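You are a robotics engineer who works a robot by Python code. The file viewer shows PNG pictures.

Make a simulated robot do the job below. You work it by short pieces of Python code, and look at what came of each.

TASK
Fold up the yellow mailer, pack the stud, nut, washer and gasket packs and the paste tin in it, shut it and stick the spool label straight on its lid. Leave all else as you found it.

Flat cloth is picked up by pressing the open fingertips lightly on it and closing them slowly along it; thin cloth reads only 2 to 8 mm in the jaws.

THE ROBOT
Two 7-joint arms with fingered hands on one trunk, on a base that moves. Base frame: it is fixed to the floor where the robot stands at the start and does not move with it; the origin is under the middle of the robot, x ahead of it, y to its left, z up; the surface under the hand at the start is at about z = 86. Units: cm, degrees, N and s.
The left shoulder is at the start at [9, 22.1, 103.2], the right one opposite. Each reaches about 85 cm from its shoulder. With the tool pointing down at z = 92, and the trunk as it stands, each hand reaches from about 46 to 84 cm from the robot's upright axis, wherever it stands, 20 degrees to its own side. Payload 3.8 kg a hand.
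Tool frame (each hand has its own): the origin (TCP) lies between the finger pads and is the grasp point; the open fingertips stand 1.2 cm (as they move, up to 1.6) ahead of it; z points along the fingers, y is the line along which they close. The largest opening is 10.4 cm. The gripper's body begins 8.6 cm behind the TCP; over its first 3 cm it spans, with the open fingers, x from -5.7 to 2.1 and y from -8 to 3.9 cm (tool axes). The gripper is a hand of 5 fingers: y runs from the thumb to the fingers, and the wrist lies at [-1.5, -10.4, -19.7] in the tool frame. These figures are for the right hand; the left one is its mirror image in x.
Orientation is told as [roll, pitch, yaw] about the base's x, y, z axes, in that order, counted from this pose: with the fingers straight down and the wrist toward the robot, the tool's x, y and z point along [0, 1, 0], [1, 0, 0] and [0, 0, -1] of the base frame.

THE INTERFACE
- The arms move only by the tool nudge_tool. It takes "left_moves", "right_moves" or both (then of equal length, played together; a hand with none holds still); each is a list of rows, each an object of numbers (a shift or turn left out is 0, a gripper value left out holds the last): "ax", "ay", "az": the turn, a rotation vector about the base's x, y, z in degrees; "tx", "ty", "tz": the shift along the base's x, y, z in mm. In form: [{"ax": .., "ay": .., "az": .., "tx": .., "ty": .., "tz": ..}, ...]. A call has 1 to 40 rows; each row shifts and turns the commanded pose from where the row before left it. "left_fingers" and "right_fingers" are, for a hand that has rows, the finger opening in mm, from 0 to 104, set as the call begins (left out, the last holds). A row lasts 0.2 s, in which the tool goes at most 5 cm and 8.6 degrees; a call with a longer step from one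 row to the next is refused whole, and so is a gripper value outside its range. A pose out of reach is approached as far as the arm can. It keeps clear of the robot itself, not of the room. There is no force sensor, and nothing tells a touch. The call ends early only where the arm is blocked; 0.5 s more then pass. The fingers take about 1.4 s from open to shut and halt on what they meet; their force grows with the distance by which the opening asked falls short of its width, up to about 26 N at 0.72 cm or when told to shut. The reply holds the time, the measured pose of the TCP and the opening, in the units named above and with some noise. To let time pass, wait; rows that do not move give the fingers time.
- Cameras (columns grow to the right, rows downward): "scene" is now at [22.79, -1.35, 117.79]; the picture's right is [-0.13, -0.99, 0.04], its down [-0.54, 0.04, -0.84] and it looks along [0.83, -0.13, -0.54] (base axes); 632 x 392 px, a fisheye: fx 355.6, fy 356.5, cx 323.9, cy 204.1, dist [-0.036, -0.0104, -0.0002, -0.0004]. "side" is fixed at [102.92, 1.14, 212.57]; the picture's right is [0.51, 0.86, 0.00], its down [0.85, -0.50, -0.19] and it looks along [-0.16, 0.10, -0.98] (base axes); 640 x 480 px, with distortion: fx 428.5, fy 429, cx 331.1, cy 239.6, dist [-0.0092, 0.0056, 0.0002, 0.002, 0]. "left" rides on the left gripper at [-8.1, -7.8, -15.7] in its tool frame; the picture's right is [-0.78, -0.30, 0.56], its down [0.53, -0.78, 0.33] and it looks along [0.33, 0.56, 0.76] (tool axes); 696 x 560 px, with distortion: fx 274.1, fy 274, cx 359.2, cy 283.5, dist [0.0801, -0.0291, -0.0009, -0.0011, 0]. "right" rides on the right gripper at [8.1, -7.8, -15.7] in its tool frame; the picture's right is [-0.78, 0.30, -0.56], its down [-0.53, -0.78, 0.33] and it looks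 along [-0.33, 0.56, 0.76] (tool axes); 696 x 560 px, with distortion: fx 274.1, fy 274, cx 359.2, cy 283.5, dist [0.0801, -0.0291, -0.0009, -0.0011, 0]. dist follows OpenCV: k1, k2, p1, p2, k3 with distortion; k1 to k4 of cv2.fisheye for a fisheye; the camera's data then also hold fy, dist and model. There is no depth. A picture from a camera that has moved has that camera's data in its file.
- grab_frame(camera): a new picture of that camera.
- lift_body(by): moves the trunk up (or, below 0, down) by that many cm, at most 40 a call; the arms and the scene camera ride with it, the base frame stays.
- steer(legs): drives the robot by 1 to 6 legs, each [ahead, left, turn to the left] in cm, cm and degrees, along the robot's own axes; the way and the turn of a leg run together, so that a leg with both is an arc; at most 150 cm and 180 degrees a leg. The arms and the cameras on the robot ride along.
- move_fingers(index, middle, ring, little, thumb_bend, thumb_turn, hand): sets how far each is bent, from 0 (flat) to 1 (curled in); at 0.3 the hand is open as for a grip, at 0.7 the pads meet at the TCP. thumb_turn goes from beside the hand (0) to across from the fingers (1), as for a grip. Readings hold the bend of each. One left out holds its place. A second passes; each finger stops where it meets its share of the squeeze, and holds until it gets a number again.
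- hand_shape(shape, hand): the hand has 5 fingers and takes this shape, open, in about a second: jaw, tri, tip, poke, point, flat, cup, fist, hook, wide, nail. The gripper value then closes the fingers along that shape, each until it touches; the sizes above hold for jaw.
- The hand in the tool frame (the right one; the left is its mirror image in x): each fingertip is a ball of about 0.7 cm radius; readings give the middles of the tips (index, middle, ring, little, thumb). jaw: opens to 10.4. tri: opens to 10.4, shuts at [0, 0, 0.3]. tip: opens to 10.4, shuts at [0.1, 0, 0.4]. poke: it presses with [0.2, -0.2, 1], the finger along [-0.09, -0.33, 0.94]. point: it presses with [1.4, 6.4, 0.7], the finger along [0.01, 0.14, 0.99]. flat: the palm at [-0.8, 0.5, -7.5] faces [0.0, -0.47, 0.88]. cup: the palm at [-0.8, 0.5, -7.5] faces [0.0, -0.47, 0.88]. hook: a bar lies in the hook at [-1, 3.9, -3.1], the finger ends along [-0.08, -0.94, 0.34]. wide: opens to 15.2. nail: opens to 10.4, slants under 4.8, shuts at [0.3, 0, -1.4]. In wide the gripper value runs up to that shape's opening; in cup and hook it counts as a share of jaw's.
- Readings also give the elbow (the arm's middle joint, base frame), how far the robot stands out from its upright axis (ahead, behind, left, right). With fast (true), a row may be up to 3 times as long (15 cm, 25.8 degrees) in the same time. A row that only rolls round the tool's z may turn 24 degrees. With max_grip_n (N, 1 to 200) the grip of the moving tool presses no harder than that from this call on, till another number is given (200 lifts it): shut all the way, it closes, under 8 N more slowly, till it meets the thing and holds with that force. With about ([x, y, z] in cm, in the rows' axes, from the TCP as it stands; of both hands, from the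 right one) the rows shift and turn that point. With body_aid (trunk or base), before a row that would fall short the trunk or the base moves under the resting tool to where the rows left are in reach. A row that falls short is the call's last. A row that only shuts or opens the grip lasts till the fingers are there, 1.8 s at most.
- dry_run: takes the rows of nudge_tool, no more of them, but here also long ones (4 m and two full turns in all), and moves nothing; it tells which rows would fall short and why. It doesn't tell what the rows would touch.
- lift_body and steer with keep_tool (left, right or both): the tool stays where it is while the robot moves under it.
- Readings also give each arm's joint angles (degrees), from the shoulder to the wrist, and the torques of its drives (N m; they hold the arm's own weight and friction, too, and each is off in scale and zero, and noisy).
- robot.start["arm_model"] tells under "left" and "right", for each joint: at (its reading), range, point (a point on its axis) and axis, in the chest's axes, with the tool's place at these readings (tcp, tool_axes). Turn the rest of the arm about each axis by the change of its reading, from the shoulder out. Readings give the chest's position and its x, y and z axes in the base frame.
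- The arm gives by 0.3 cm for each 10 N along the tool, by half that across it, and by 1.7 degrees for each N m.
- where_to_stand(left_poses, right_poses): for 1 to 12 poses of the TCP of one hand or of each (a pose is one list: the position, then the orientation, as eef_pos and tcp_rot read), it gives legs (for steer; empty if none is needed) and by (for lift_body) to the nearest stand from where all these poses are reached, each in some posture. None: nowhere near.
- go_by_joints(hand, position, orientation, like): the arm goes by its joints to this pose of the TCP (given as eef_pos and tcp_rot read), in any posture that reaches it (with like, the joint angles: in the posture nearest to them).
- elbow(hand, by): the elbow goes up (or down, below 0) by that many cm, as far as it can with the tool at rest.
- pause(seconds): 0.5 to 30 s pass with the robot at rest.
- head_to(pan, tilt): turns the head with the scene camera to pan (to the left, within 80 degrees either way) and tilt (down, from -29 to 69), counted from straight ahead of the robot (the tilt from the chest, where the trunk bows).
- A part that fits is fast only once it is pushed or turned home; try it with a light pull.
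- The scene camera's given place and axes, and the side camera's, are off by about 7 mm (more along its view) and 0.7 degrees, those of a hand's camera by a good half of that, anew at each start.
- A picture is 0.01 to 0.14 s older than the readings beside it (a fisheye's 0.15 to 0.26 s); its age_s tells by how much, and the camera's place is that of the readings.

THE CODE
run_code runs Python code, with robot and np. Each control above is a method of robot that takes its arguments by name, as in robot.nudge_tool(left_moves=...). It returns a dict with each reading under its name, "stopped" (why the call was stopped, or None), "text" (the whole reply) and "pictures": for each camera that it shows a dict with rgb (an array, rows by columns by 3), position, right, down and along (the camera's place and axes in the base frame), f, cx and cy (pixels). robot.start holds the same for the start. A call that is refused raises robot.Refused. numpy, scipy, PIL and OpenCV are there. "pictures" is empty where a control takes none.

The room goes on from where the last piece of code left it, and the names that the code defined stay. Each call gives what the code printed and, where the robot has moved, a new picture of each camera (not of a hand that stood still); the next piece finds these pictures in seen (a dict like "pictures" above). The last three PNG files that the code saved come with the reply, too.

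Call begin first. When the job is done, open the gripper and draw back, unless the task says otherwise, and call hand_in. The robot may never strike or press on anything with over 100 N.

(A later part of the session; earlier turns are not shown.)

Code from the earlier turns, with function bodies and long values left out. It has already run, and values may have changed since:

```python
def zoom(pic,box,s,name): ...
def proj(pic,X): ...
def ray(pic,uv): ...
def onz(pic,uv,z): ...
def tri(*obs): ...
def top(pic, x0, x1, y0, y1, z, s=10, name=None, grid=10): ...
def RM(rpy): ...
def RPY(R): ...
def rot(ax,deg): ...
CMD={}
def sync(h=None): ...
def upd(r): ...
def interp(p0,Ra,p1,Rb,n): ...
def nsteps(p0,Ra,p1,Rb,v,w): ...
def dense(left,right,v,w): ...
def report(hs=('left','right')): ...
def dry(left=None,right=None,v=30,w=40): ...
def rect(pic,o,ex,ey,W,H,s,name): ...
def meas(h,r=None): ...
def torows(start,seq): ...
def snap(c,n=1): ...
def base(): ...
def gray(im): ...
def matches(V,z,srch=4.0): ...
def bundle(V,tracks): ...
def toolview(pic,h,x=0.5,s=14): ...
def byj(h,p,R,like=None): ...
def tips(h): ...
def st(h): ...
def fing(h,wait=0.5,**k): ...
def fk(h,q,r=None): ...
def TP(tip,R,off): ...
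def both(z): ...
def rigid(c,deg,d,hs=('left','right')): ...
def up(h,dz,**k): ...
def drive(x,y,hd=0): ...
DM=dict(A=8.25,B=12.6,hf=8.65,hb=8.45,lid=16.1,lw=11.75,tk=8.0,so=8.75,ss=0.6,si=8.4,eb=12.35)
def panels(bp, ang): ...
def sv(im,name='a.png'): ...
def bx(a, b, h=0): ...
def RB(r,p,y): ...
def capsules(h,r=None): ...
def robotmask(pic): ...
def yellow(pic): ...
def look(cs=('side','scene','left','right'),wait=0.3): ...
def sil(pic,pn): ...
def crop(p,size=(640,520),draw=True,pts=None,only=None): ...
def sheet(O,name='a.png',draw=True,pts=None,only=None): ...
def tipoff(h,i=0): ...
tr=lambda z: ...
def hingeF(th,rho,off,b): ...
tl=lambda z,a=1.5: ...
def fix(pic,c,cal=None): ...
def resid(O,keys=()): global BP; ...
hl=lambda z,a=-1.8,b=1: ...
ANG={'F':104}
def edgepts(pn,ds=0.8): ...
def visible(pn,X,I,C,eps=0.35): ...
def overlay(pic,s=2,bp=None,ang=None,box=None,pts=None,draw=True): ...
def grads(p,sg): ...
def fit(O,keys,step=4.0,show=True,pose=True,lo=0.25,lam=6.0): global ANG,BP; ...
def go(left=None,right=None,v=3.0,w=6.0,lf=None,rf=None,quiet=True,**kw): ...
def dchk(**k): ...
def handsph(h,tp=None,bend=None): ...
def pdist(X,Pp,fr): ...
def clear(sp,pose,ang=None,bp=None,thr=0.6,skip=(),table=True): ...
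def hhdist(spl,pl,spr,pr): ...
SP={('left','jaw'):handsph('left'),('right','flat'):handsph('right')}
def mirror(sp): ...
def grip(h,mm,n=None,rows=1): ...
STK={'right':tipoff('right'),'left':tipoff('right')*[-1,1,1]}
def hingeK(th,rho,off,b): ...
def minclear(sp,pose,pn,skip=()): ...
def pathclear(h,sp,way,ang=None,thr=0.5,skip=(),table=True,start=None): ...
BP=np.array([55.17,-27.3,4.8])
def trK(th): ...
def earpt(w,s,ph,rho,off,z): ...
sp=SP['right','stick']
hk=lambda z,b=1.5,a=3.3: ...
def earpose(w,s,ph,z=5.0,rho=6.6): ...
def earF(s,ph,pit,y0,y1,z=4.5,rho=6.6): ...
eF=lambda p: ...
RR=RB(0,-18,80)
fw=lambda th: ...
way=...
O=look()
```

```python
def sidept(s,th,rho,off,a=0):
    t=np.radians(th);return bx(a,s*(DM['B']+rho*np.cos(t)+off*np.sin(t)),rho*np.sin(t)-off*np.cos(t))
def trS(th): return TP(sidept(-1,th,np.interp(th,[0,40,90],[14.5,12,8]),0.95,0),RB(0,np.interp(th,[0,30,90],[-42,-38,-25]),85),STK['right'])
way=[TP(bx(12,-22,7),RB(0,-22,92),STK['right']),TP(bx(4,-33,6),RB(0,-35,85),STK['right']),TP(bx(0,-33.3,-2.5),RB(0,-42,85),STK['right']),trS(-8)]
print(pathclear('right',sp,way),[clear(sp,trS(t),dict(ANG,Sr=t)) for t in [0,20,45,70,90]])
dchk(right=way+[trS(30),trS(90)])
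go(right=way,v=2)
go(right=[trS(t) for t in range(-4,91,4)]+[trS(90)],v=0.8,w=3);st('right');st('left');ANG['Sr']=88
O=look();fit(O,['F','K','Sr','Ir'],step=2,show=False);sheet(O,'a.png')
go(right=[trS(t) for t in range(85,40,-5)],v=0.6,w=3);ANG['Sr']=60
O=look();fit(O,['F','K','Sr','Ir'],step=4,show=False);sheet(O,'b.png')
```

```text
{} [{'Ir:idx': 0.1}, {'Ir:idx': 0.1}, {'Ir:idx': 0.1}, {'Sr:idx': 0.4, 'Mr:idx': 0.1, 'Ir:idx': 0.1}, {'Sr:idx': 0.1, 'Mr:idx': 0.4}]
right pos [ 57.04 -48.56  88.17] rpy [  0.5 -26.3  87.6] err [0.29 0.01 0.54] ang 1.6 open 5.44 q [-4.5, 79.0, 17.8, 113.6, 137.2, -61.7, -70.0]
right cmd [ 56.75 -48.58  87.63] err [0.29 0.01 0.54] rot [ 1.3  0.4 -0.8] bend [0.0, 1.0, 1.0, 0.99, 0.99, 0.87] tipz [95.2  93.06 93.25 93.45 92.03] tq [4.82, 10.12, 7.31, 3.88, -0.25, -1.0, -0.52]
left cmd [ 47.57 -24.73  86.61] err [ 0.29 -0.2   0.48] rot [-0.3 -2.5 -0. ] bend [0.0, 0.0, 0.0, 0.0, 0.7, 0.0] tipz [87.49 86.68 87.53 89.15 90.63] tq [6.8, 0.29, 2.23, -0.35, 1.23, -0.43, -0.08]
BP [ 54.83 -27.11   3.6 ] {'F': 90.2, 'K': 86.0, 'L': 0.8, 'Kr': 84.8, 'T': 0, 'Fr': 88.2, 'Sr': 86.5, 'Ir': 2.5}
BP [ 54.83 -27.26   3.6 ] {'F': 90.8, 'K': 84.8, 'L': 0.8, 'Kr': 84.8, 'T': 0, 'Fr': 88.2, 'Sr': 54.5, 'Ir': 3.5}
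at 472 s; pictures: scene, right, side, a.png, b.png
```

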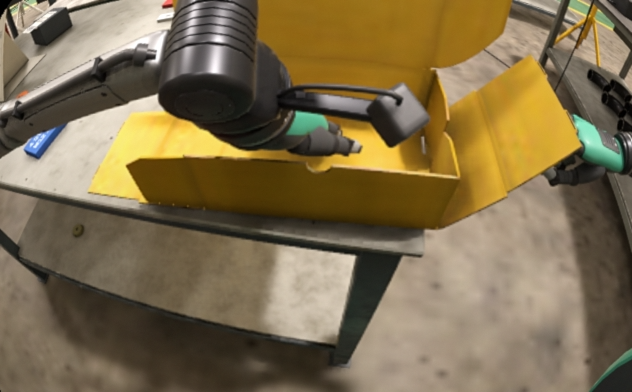

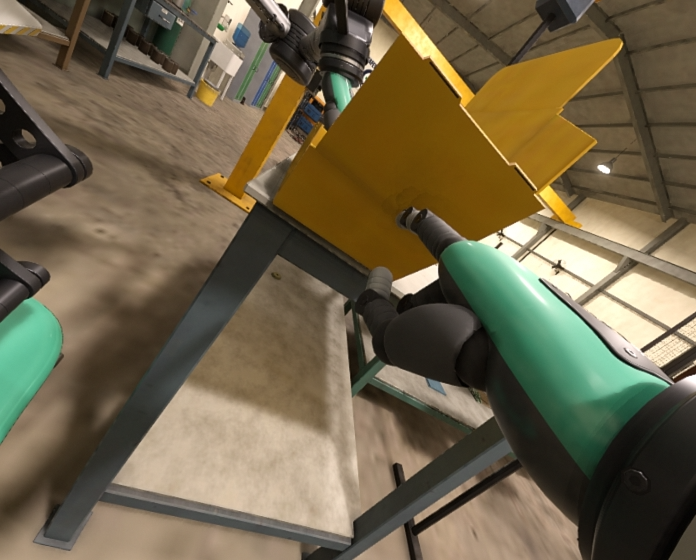

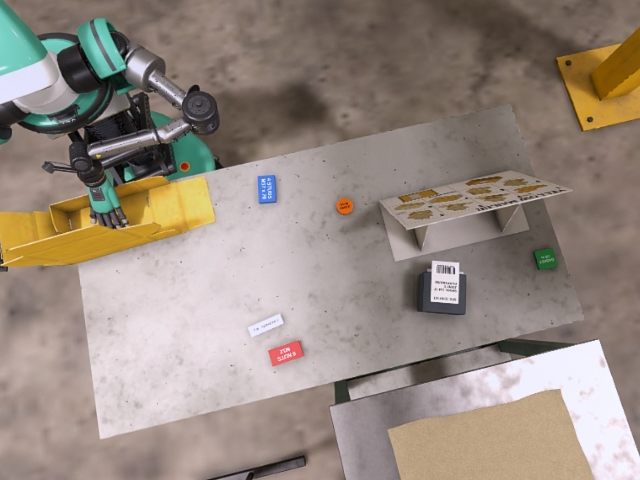

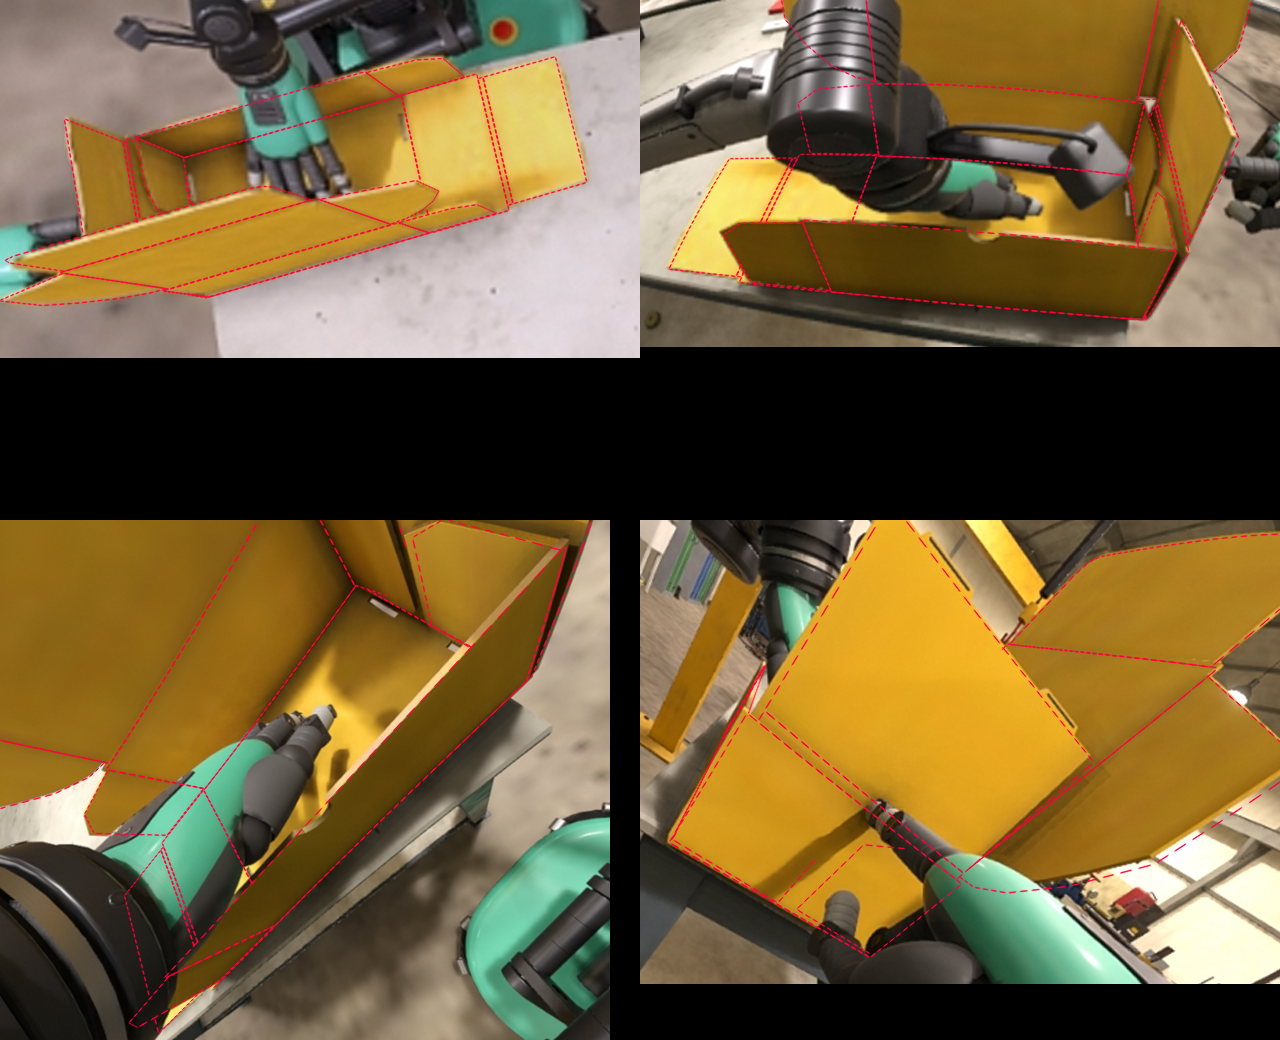

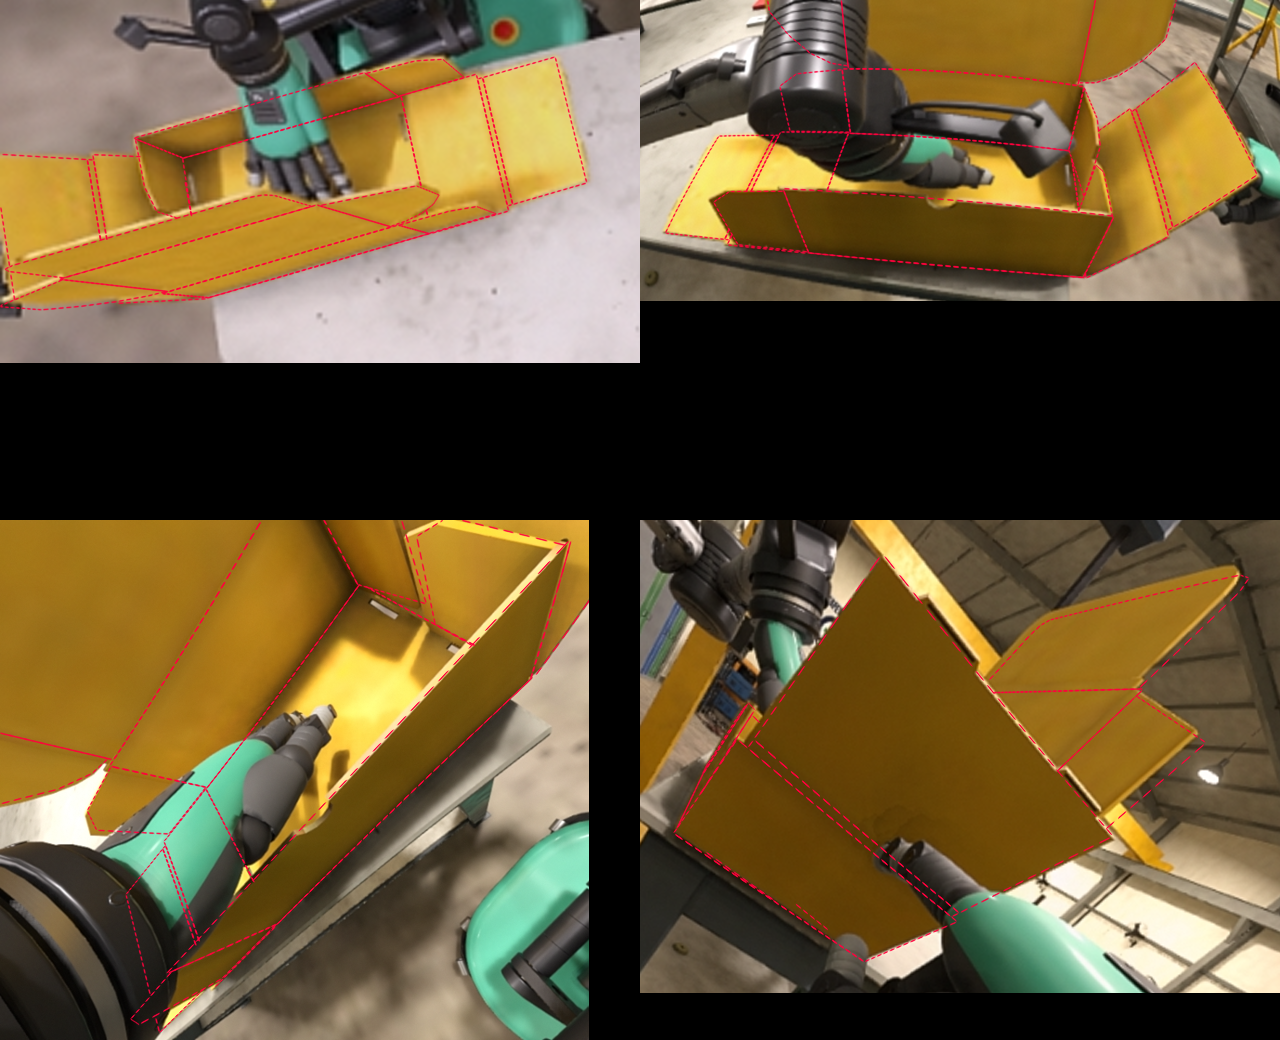

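```python
go(right=[TP(bx(0,-26,5),CMD['right'][1],STK['right']),TP(bx(0,-34,12),RB(0,-30,85),STK['right'])],v=2)
upd(robot.hand_shape(shape='jaw',hand='right'))
fing('right',1.0,index=0.62,middle=0.62,ring=0.62,little=0.45,thumb_bend=0.05,thumb_turn=1.0)
SP['right','hook']=handsph('right');SP['left','hook']=mirror(SP['right','hook'])
HK={'right':tipoff('right',1),'left':tipoff('right',1)*[-1,1,1]}
def rollpt(s,S_,ps,r,off,a=0):
    pn=panels(BP,dict(ANG,**{'S'+'lr'[s<0]:S_,'I'+'lr'[s<0]:ps}));o,h,d,n=pn['I'+'lr'[s<0]][1]
    return o+h*a+d*r-n*off
def rollpose(s,S_,ps,r=None,off=None,a=-0.3):
    h='right' if s<0 else 'left';tot=S_+ps-90
    pit=np.interp(tot,[-45,0,45,90,135,180],[-62,-52,-25,10,18,8])
    r=np.interp(ps,[0,120,180],[7.0,7.0,6.8]) if r is None else r
    off=np.interp(tot,[0,90,135,180],[1.15,1.15,0.95,0.85]) if off is None else off
    return TP(rollpt(s,S_,ps,r,off,a),RB(0,pit,-s*88),HK[h])
sp=SP['right','hook']
for S_,ps in [(55,3),(70,5),(88,10),(88,30),(88,60),(88,90),(88,110),(88,130),(88,150),(88,170),(90,180)]:
    po=rollpose(-1,S_,ps);an=dict(ANG,Sr=S_,Ir=ps,Kr=90,Fr=90)
    print(S_,ps,clear(sp,po,an,thr=0.7),hhdist(SP['left','flat'],hk(0.8,4.5),sp,po),clear(SP['left','flat'],hk(0.8,4.5),an,thr=1,skip=['base'],table=False))
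print(dry(right=[rollpose(-1,*x) for x in [(45,3),(88,10),(88,60),(88,90),(88,135),(90,180)]])[:200])
```

```text
right [0.62, 0.61, 0.62, 0.45, 0.0, 0.97] [[0.58, 1.82, 0.38], [-1.12, 1.83, 0.41], [-2.75, 1.83, 0.11], [-4.25, 4.2, -1.21], [0.19, -7.65, -0.57]]
55 3 {'Ir:idx': 0.3, 'Ir:mid': 0.3, 'Ir:ring': 0.5, 'Ir:lit': 0.3} 22.8 {'F:thumb': 0.5}
70 5 {'Ir:idx': 0.3, 'Ir:mid': 0.3, 'Ir:ring': 0.6, 'Ir:lit': 0.6} 18.9 {'F:thumb': 0.5}
88 10 {'Ir:idx': 0.3, 'Ir:mid': 0.3, 'Ir:ring': 0.6} 14.3 {'F:thumb': 0.5}
88 30 {'Ir:idx': 0.3, 'Ir:mid': 0.3, 'Ir:ring': 0.6} 12.6 {'F:thumb': 0.5}
88 60 {'Ir:idx': 0.3, 'Ir:mid': 0.3, 'Ir:ring': 0.6} 10.3 {'F:thumb': 0.5}
88 90 {'Ir:idx': 0.3, 'Ir:mid': 0.3, 'Ir:ring': 0.6} 7.0 {'F:thumb': 0.5}
88 110 {'Ir:idx': 0.3, 'Ir:mid': 0.2, 'Ir:ring': 0.5} 5.4 {'F:thumb': 0.5}
88 130 {'Ir:idx': 0.2, 'Ir:mid': 0.2, 'Ir:ring': 0.4} 5.1 {'F:thumb': 0.5}
88 150 {'Sr:thumb': 0.4, 'Mr:thumb': 0.4, 'Ir:idx': 0.2, 'Ir:mid': 0.1, 'Ir:ring': 0.3} 5.7 {'F:thumb': 0.5}
88 170 {'Ir:idx': 0.1, 'Ir:mid': 0.0, 'Ir:ring': 0.1} 7.6 {'F:thumb': 0.5}
90 180 {'Fr:idx': 0.4, 'Fr:mid': 0.4, 'Kr:ring': 0.4, 'Sr:idx': 0.7, 'Sr:mid': 0.6, 'Sr:ring': 0.6, 'Ir:idx': 0.1, 'Ir:mid': 0.0, 'Ir:ring': 0.0} 8.8 {'F:thumb': 0.5}
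every row is in reach
right fingertips at the last pose, as now bent (base frame): [[39.6, -52.9, 88.3], [41.3, -53.3, 88.3], [42.9, -53.7, 88.6], [45.1, -51.7, 89.5], [37.5, -61.9, 90.6]]
at 478 s; pictures: scene, right, side
```

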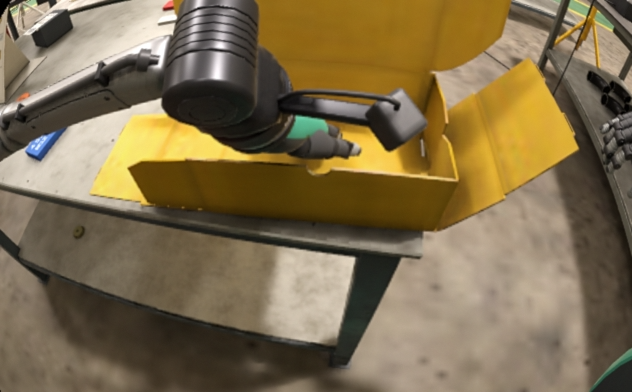

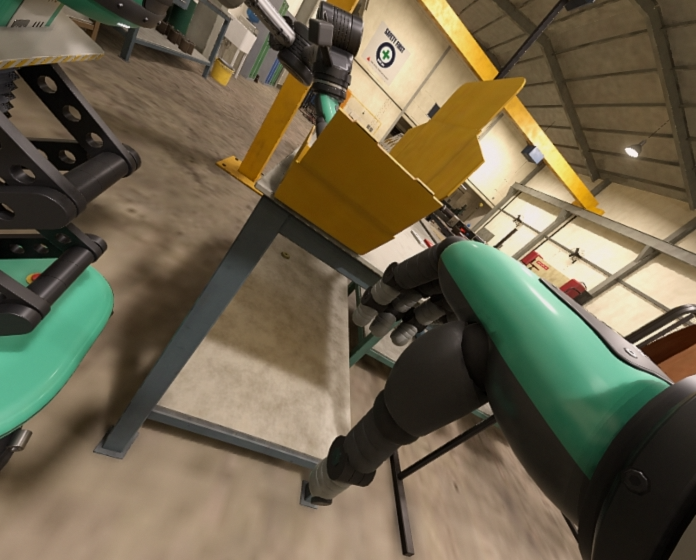

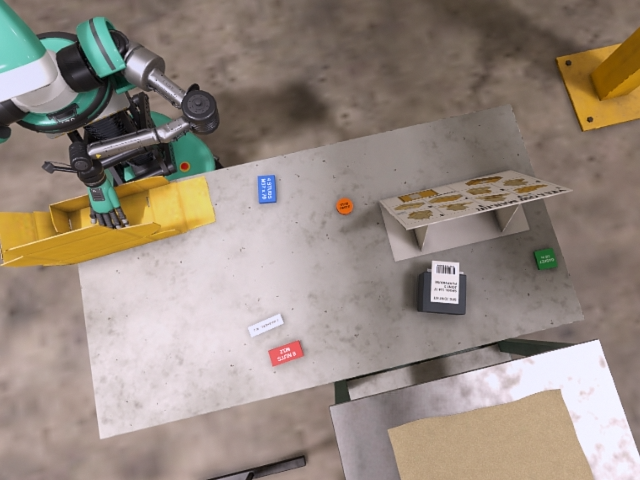

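```python
go(left=(CMD['left'][0]+[0,0,2.3],None),v=0.6);go(left=hk(2.1,3.7,3.5),v=1.5);go(left=hk(-0.4,3.7,3.5),v=0.5);st('left')
way=[rollpose(-1,42,3,off=2.5)];print(pathclear('right',sp,way))
go(right=way,v=2)
go(right=[rollpose(-1,s_,3+(s_-55)/5) for s_ in range(50,88,4)]+[rollpose(-1,88,p) for p in range(10,91,5)],v=0.8,w=4);st('right');st('left')
ANG.update(Sr=88,Ir=90,Kr=90,Fr=90)
O=look();fit(O,['F','K','Sr','Ir'],step=2,show=False);sheet(O,'a.png')
go(right=[rollpose(-1,88,p) for p in range(95,136,5)],v=0.6,w=4);st('right');st('left');ANG.update(Sr=88,Ir=135)
O=look();fit(O,['F','K','Sr','Ir'],step=2,show=False);sheet(O,'b.png')
```

```text
left cmd [ 47.35 -22.33  86.41] err [ 0.17 -0.16  0.39] rot [-0.3 -1.7  0.1] bend [0.0, 0.0, 0.0, 0.0, 0.7, 0.0] tipz [87.07 86.76 87.1  88.74 90.26] tq [7.61, 0.55, 3.43, -1.32, 0.01, 0.06, 0.04]
{}
right cmd [ 53.82 -34.69  97.35] err [0.28 0.09 0.31] rot [-0.3  0.1  0.1] bend [0.6, 0.63, 0.62, 0.45, 0.0, 0.97] tipz [97.03 97.04 97.38 98.21 99.38] tq [13.54, 1.21, 9.38, 0.14, -0.02, 0.52, -0.1]
left cmd [ 47.35 -22.33  86.41] err [ 0.38 -0.03  0.51] rot [-0.4 -2.4 -0. ] bend [0.0, 0.0, 0.0, 0.0, 0.7, 0.0] tipz [87.31 86.73 87.35 88.96 90.45] tq [6.16, 0.29, 1.99, -0.19, 1.51, -0.67, -0.05]
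BP [ 54.76 -26.89   3.08] {'F': 89.0, 'K': 85.8, 'L': 0.8, 'Kr': 90, 'T': 0, 'Fr': 90, 'Sr': 87.0, 'Ir': 87.2}
right cmd [ 53.73 -35.26  92.  ] err [0.21 0.17 0.18] rot [-0.1 -0.   0.1] bend [0.62, 0.62, 0.62, 0.45, 0.0, 0.97] tipz [91.27 91.32 91.64 92.06 95.05] tq [13.72, 1.87, 9.44, 0.66, -0.07, 0.14, -0.05]
left cmd [ 47.35 -22.33  86.41] err [ 0.38 -0.03  0.51] rot [-0.5 -2.4  0. ] bend [0.0, 0.0, 0.0, 0.0, 0.7, 0.0] tipz [87.31 86.73 87.34 88.96 90.46] tq [6.56, 0.2, 1.87, 0.1, 1.4, -0.72, -0.04]
BP [ 54.72 -26.78   3.08] {'F': 89.0, 'K': 86.5, 'L': 0.8, 'Kr': 90, 'T': 0, 'Fr': 90, 'Sr': 86.2, 'Ir': 134.5}
at 498 s; pictures: scene, right, left, side, a.png, b.png
```

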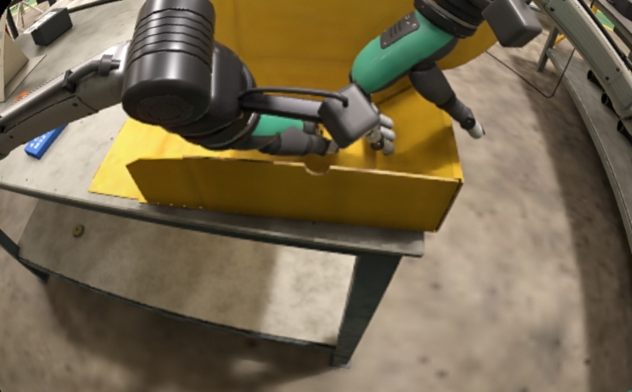

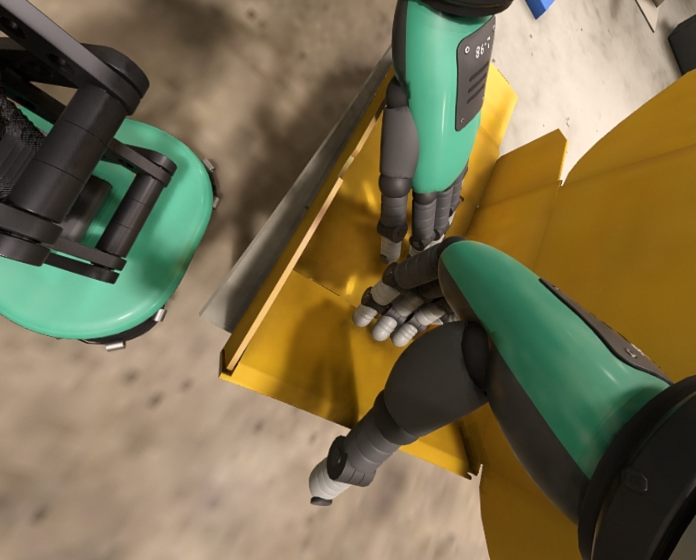

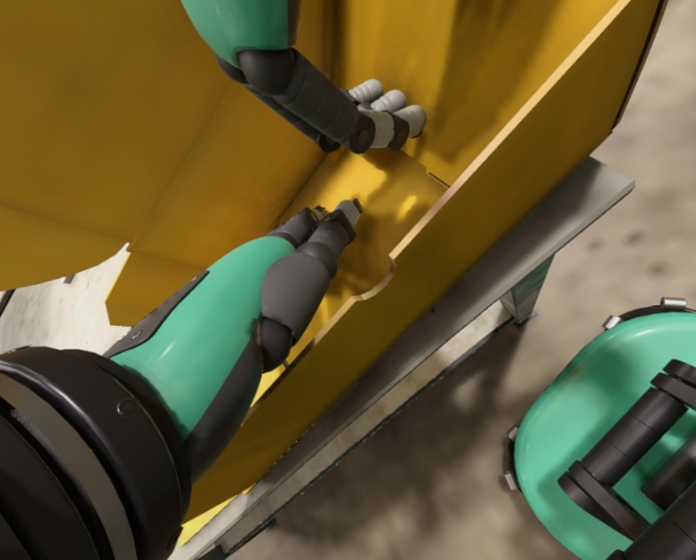

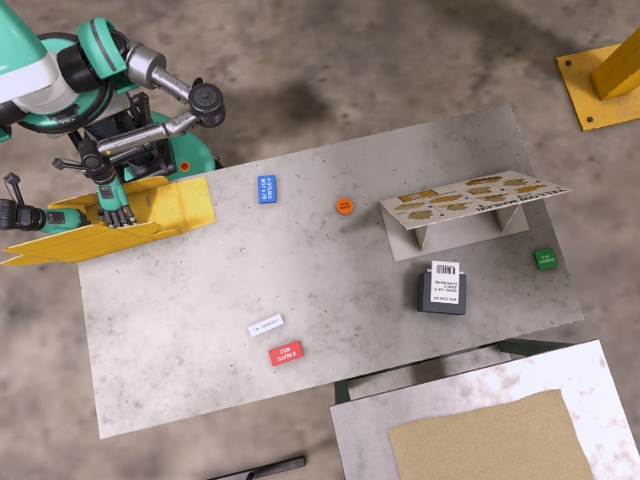

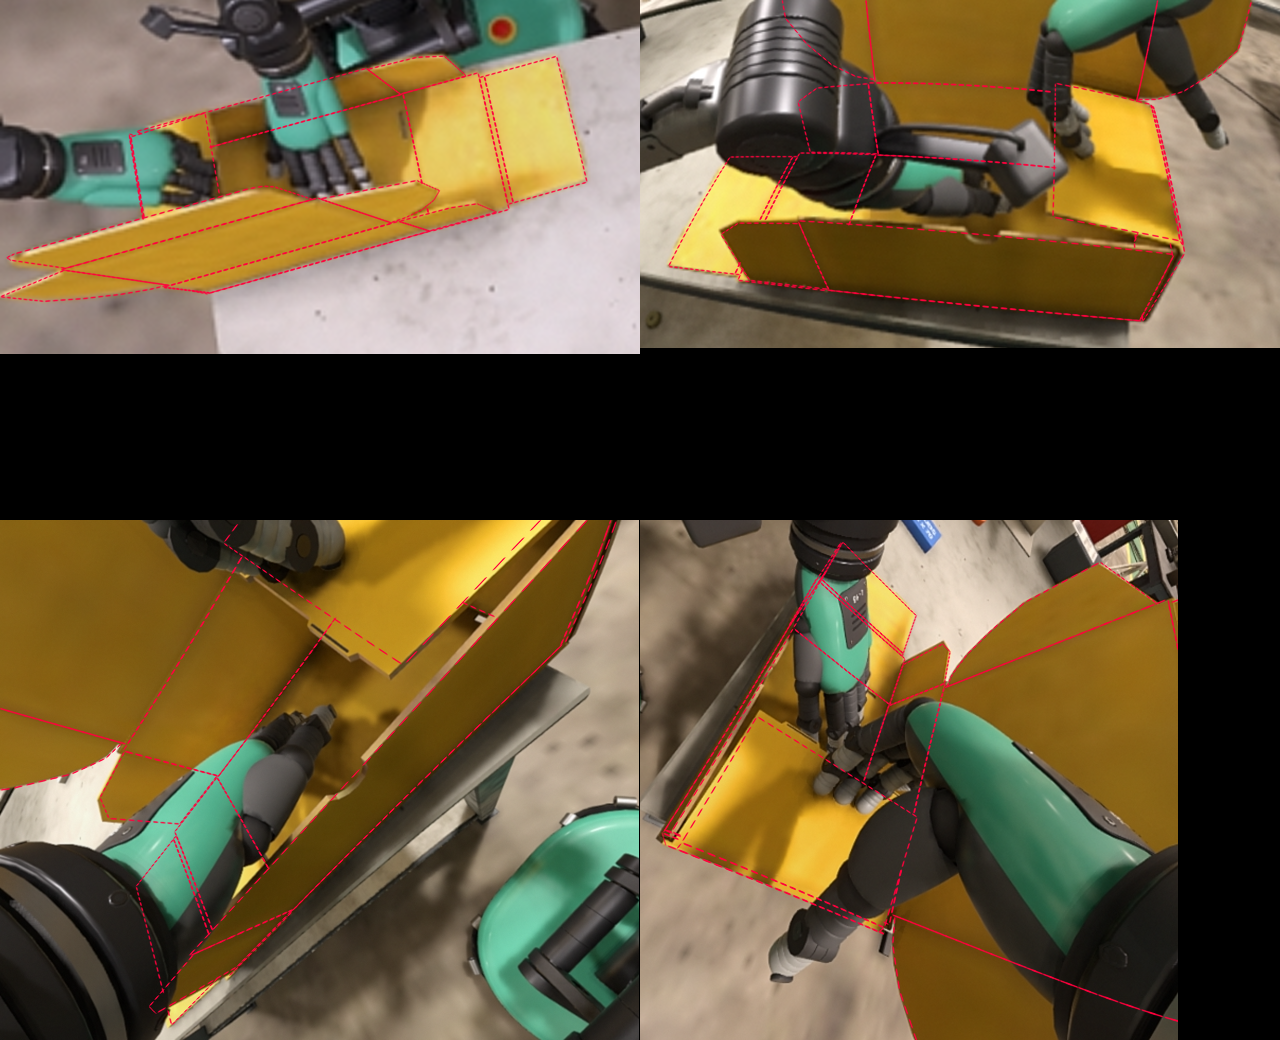

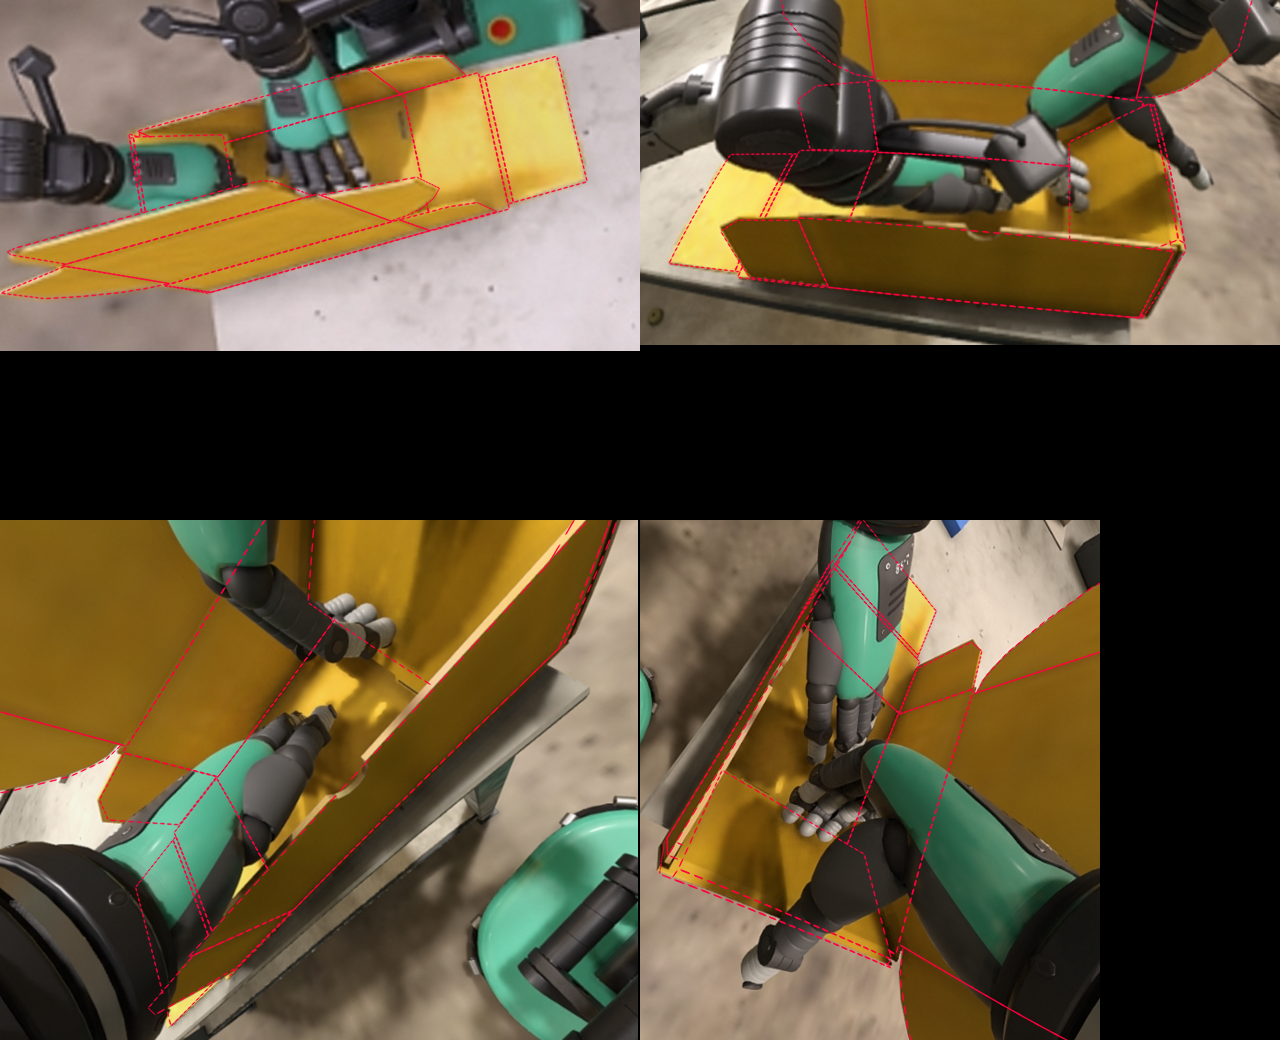

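```python
def zooms(O,X,half=90,s=3.4,cs=('left','right'),draw=False):
    ims=[]
    for c in cs:
        u=proj(O[c],X)[0];H,W=O[c]['rgb'].shape[:2];u=np.clip(u,half,[W-half,H-half]).astype(int)
        ims.append(overlay(O[c],s,box=(u[0]-half,u[1]-half,u[0]+half,u[1]+half),draw=draw)[:int(2*half*s)-1,:int(2*half*s)-1])
    return np.hstack(ims)
ims=[]
for p0,p1 in [(140,160),(164,176)]:
    go(right=[rollpose(-1,88,p) for p in range(p0,p1+1,4)],v=0.4,w=3);st('right');st('left');ANG.update(Sr=88,Ir=p1)
    O=look();fit(O,['F','K','Sr'],step=2,show=False);ims.append(zooms(O,bx(0,-11,2),half=120,s=2.6))
sv(np.vstack(ims),'a.png');sheet(O,'b.png')
```

```text
right cmd [ 53.82 -37.51  89.75] err [0.29 0.24 0.19] rot [-0.3  0.1  0.1] bend [0.62, 0.66, 0.62, 0.45, 0.0, 0.97] tipz [89.15 89.46 89.53 90.15 92.31] tq [12.66, 2.69, 9.8, 1.07, 0.19, 0.31, -0.1]
left cmd [ 47.35 -22.33  86.41] err [ 0.38 -0.03  0.51] rot [-0.5 -2.4  0. ] bend [0.0, 0.0, 0.0, 0.0, 0.7, 0.0] tipz [87.31 86.64 87.34 88.96 90.46] tq [6.08, 0.15, 1.81, -0.2, 1.38, -0.67, -0.03]
BP [ 54.72 -27.15   3.38] {'F': 89.5, 'K': 86.5, 'L': 0.8, 'Kr': 90, 'T': 0, 'Fr': 90, 'Sr': 87.8, 'Ir': 160}
right pos [ 54.05 -39.27  89.66] rpy [-0.4  9.  91.8] err [0.07 0.48 0.76] ang 0.7 open 8.0 q [74.8, 59.5, -47.2, 122.2, 96.4, -85.3, -21.8]
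right cmd [ 53.98 -39.75  88.9 ] err [0.07 0.48 0.76] rot [ 0.3 -0.4  0.5] bend [0.61, 0.61, 0.62, 0.45, 0.0, 0.97] tipz [88.9  88.92 89.4  90.23 91.45] tq [8.15, 7.07, 5.78, -0.74, -0.4, -2.43, -0.01]
left cmd [ 47.35 -22.33  86.41] err [ 0.3  -0.28  0.53] rot [-0.7 -2.6 -0.9] bend [0.0, 0.0, 0.0, 0.0, 0.7, 0.0] tipz [87.38 86.76 87.4  89.   90.52] tq [6.41, 2.79, 1.46, -1.62, 0.75, -1.73, 0.21]
BP [ 54.42 -27.83   5.17] {'F': 89.8, 'K': 85.8, 'L': 0.8, 'Kr': 90, 'T': 0, 'Fr': 90, 'Sr': 85.8, 'Ir': 176}
at 504 s; pictures: scene, right, side, a.png, b.png
```

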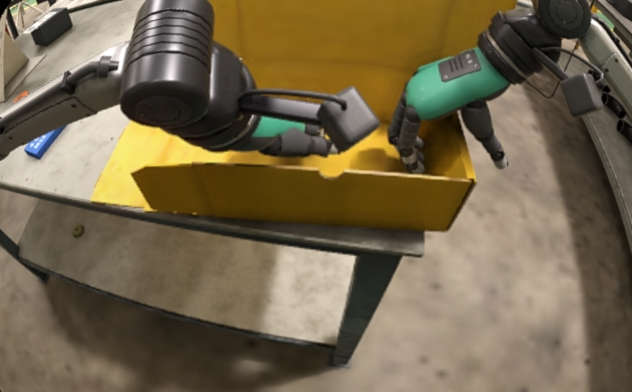

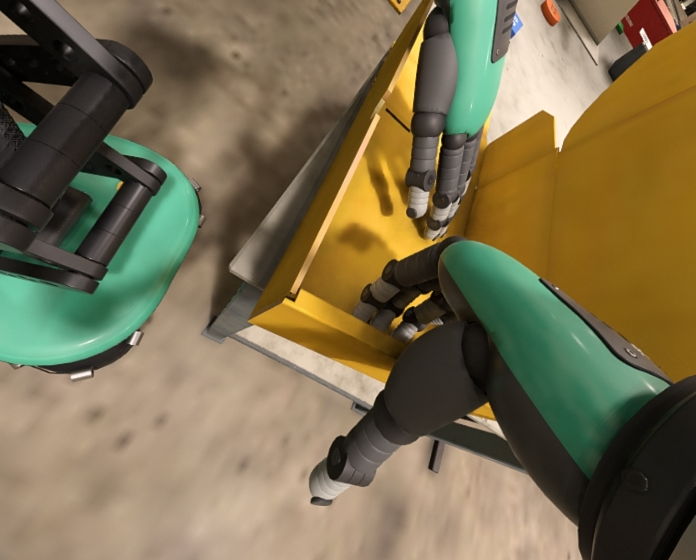

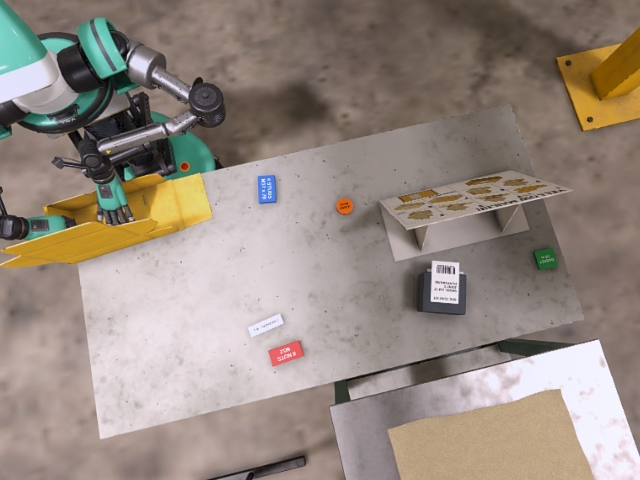

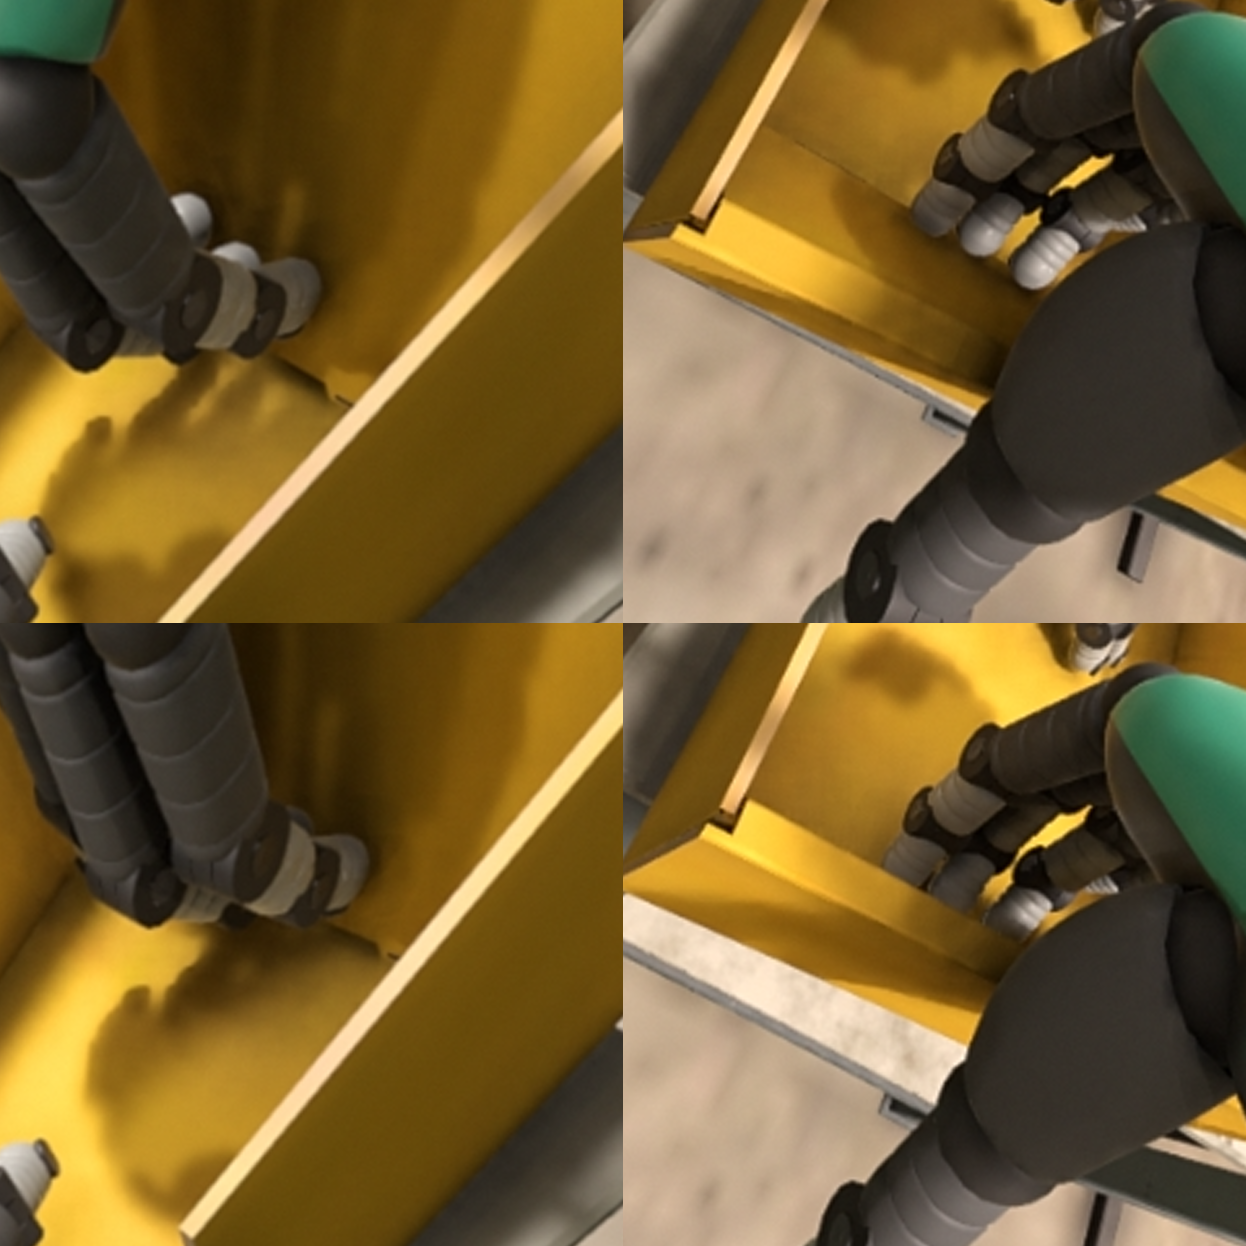

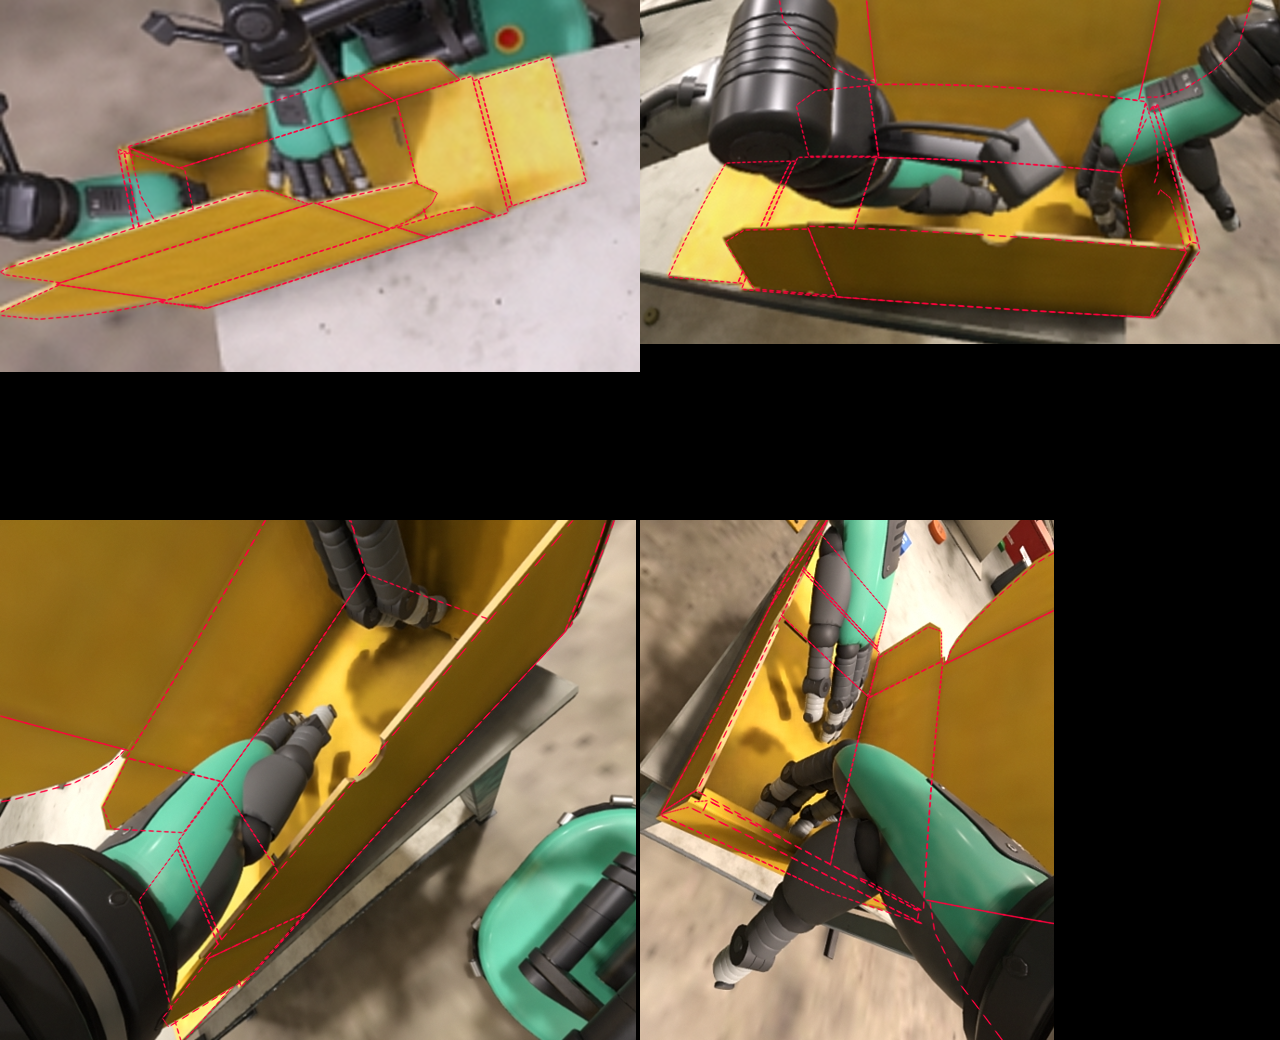

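```python
BP=np.array([54.5,-27.7,5.0])
RP=RB(0,1,90)
go(right=TP(bx(-0.3,-10.0,2.7),RP,HK['right']),v=0.3,w=2);st('right');st('left')
fing('right',0.5,thumb_bend=0.45);fing('right',0.5,thumb_bend=0.58)
O=look();fit(O,['F','K','Sr'],step=2,show=False);sv(zooms(O,bx(0,-11,2),half=140,s=2.3),'a.png');sheet(O,'b.png')
print((rot([0,0,1],-BP[2])@(meas('right')[0]-bx(0,0,0))))
```

```text
right cmd [ 54.12 -39.6   89.19] err [0.   0.24 0.31] rot [ 0.2  0.1 -0.1] bend [0.61, 0.62, 0.62, 0.45, 0.0, 0.97] tipz [89.08 89.01 89.52 90.64 90.2 ] tq [12.42, 6.44, 10.46, -0.35, -0.27, -0.29, -0.13]
left cmd [ 47.35 -22.33  86.41] err [ 0.19 -0.51  0.49] rot [-0.5 -2.3 -1.5] bend [0.0, 0.0, 0.0, 0.0, 0.7, 0.0] tipz [87.29 86.62 87.32 88.94 90.44] tq [7.0, 3.1, 1.83, -2.86, 0.46, -2.35, 0.37]
right [0.61, 0.6, 0.62, 0.45, 0.47, 1.0] [[0.56, 1.93, 0.36], [-1.04, 2.01, 0.44], [-2.76, 1.84, 0.0], [-4.25, 4.2, -1.21], [-0.04, -4.07, 0.31]]
right [0.61, 0.62, 0.62, 0.45, 0.57, 1.0] [[0.55, 1.8, 0.46], [-1.16, 1.72, 0.33], [-2.84, 1.82, -0.03], [-4.25, 4.2, -1.21], [-0.05, -2.54, 0.27]]
BP [ 54.65 -27.92   5.9 ] {'F': 89.8, 'K': 86.8, 'L': 0.8, 'Kr': 90, 'T': 0, 'Fr': 90, 'Sr': 86.2, 'Ir': 176}
[ -1.69 -11.27   3.3 ]
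at 510 s; pictures: scene, right, side, a.png, b.png
```

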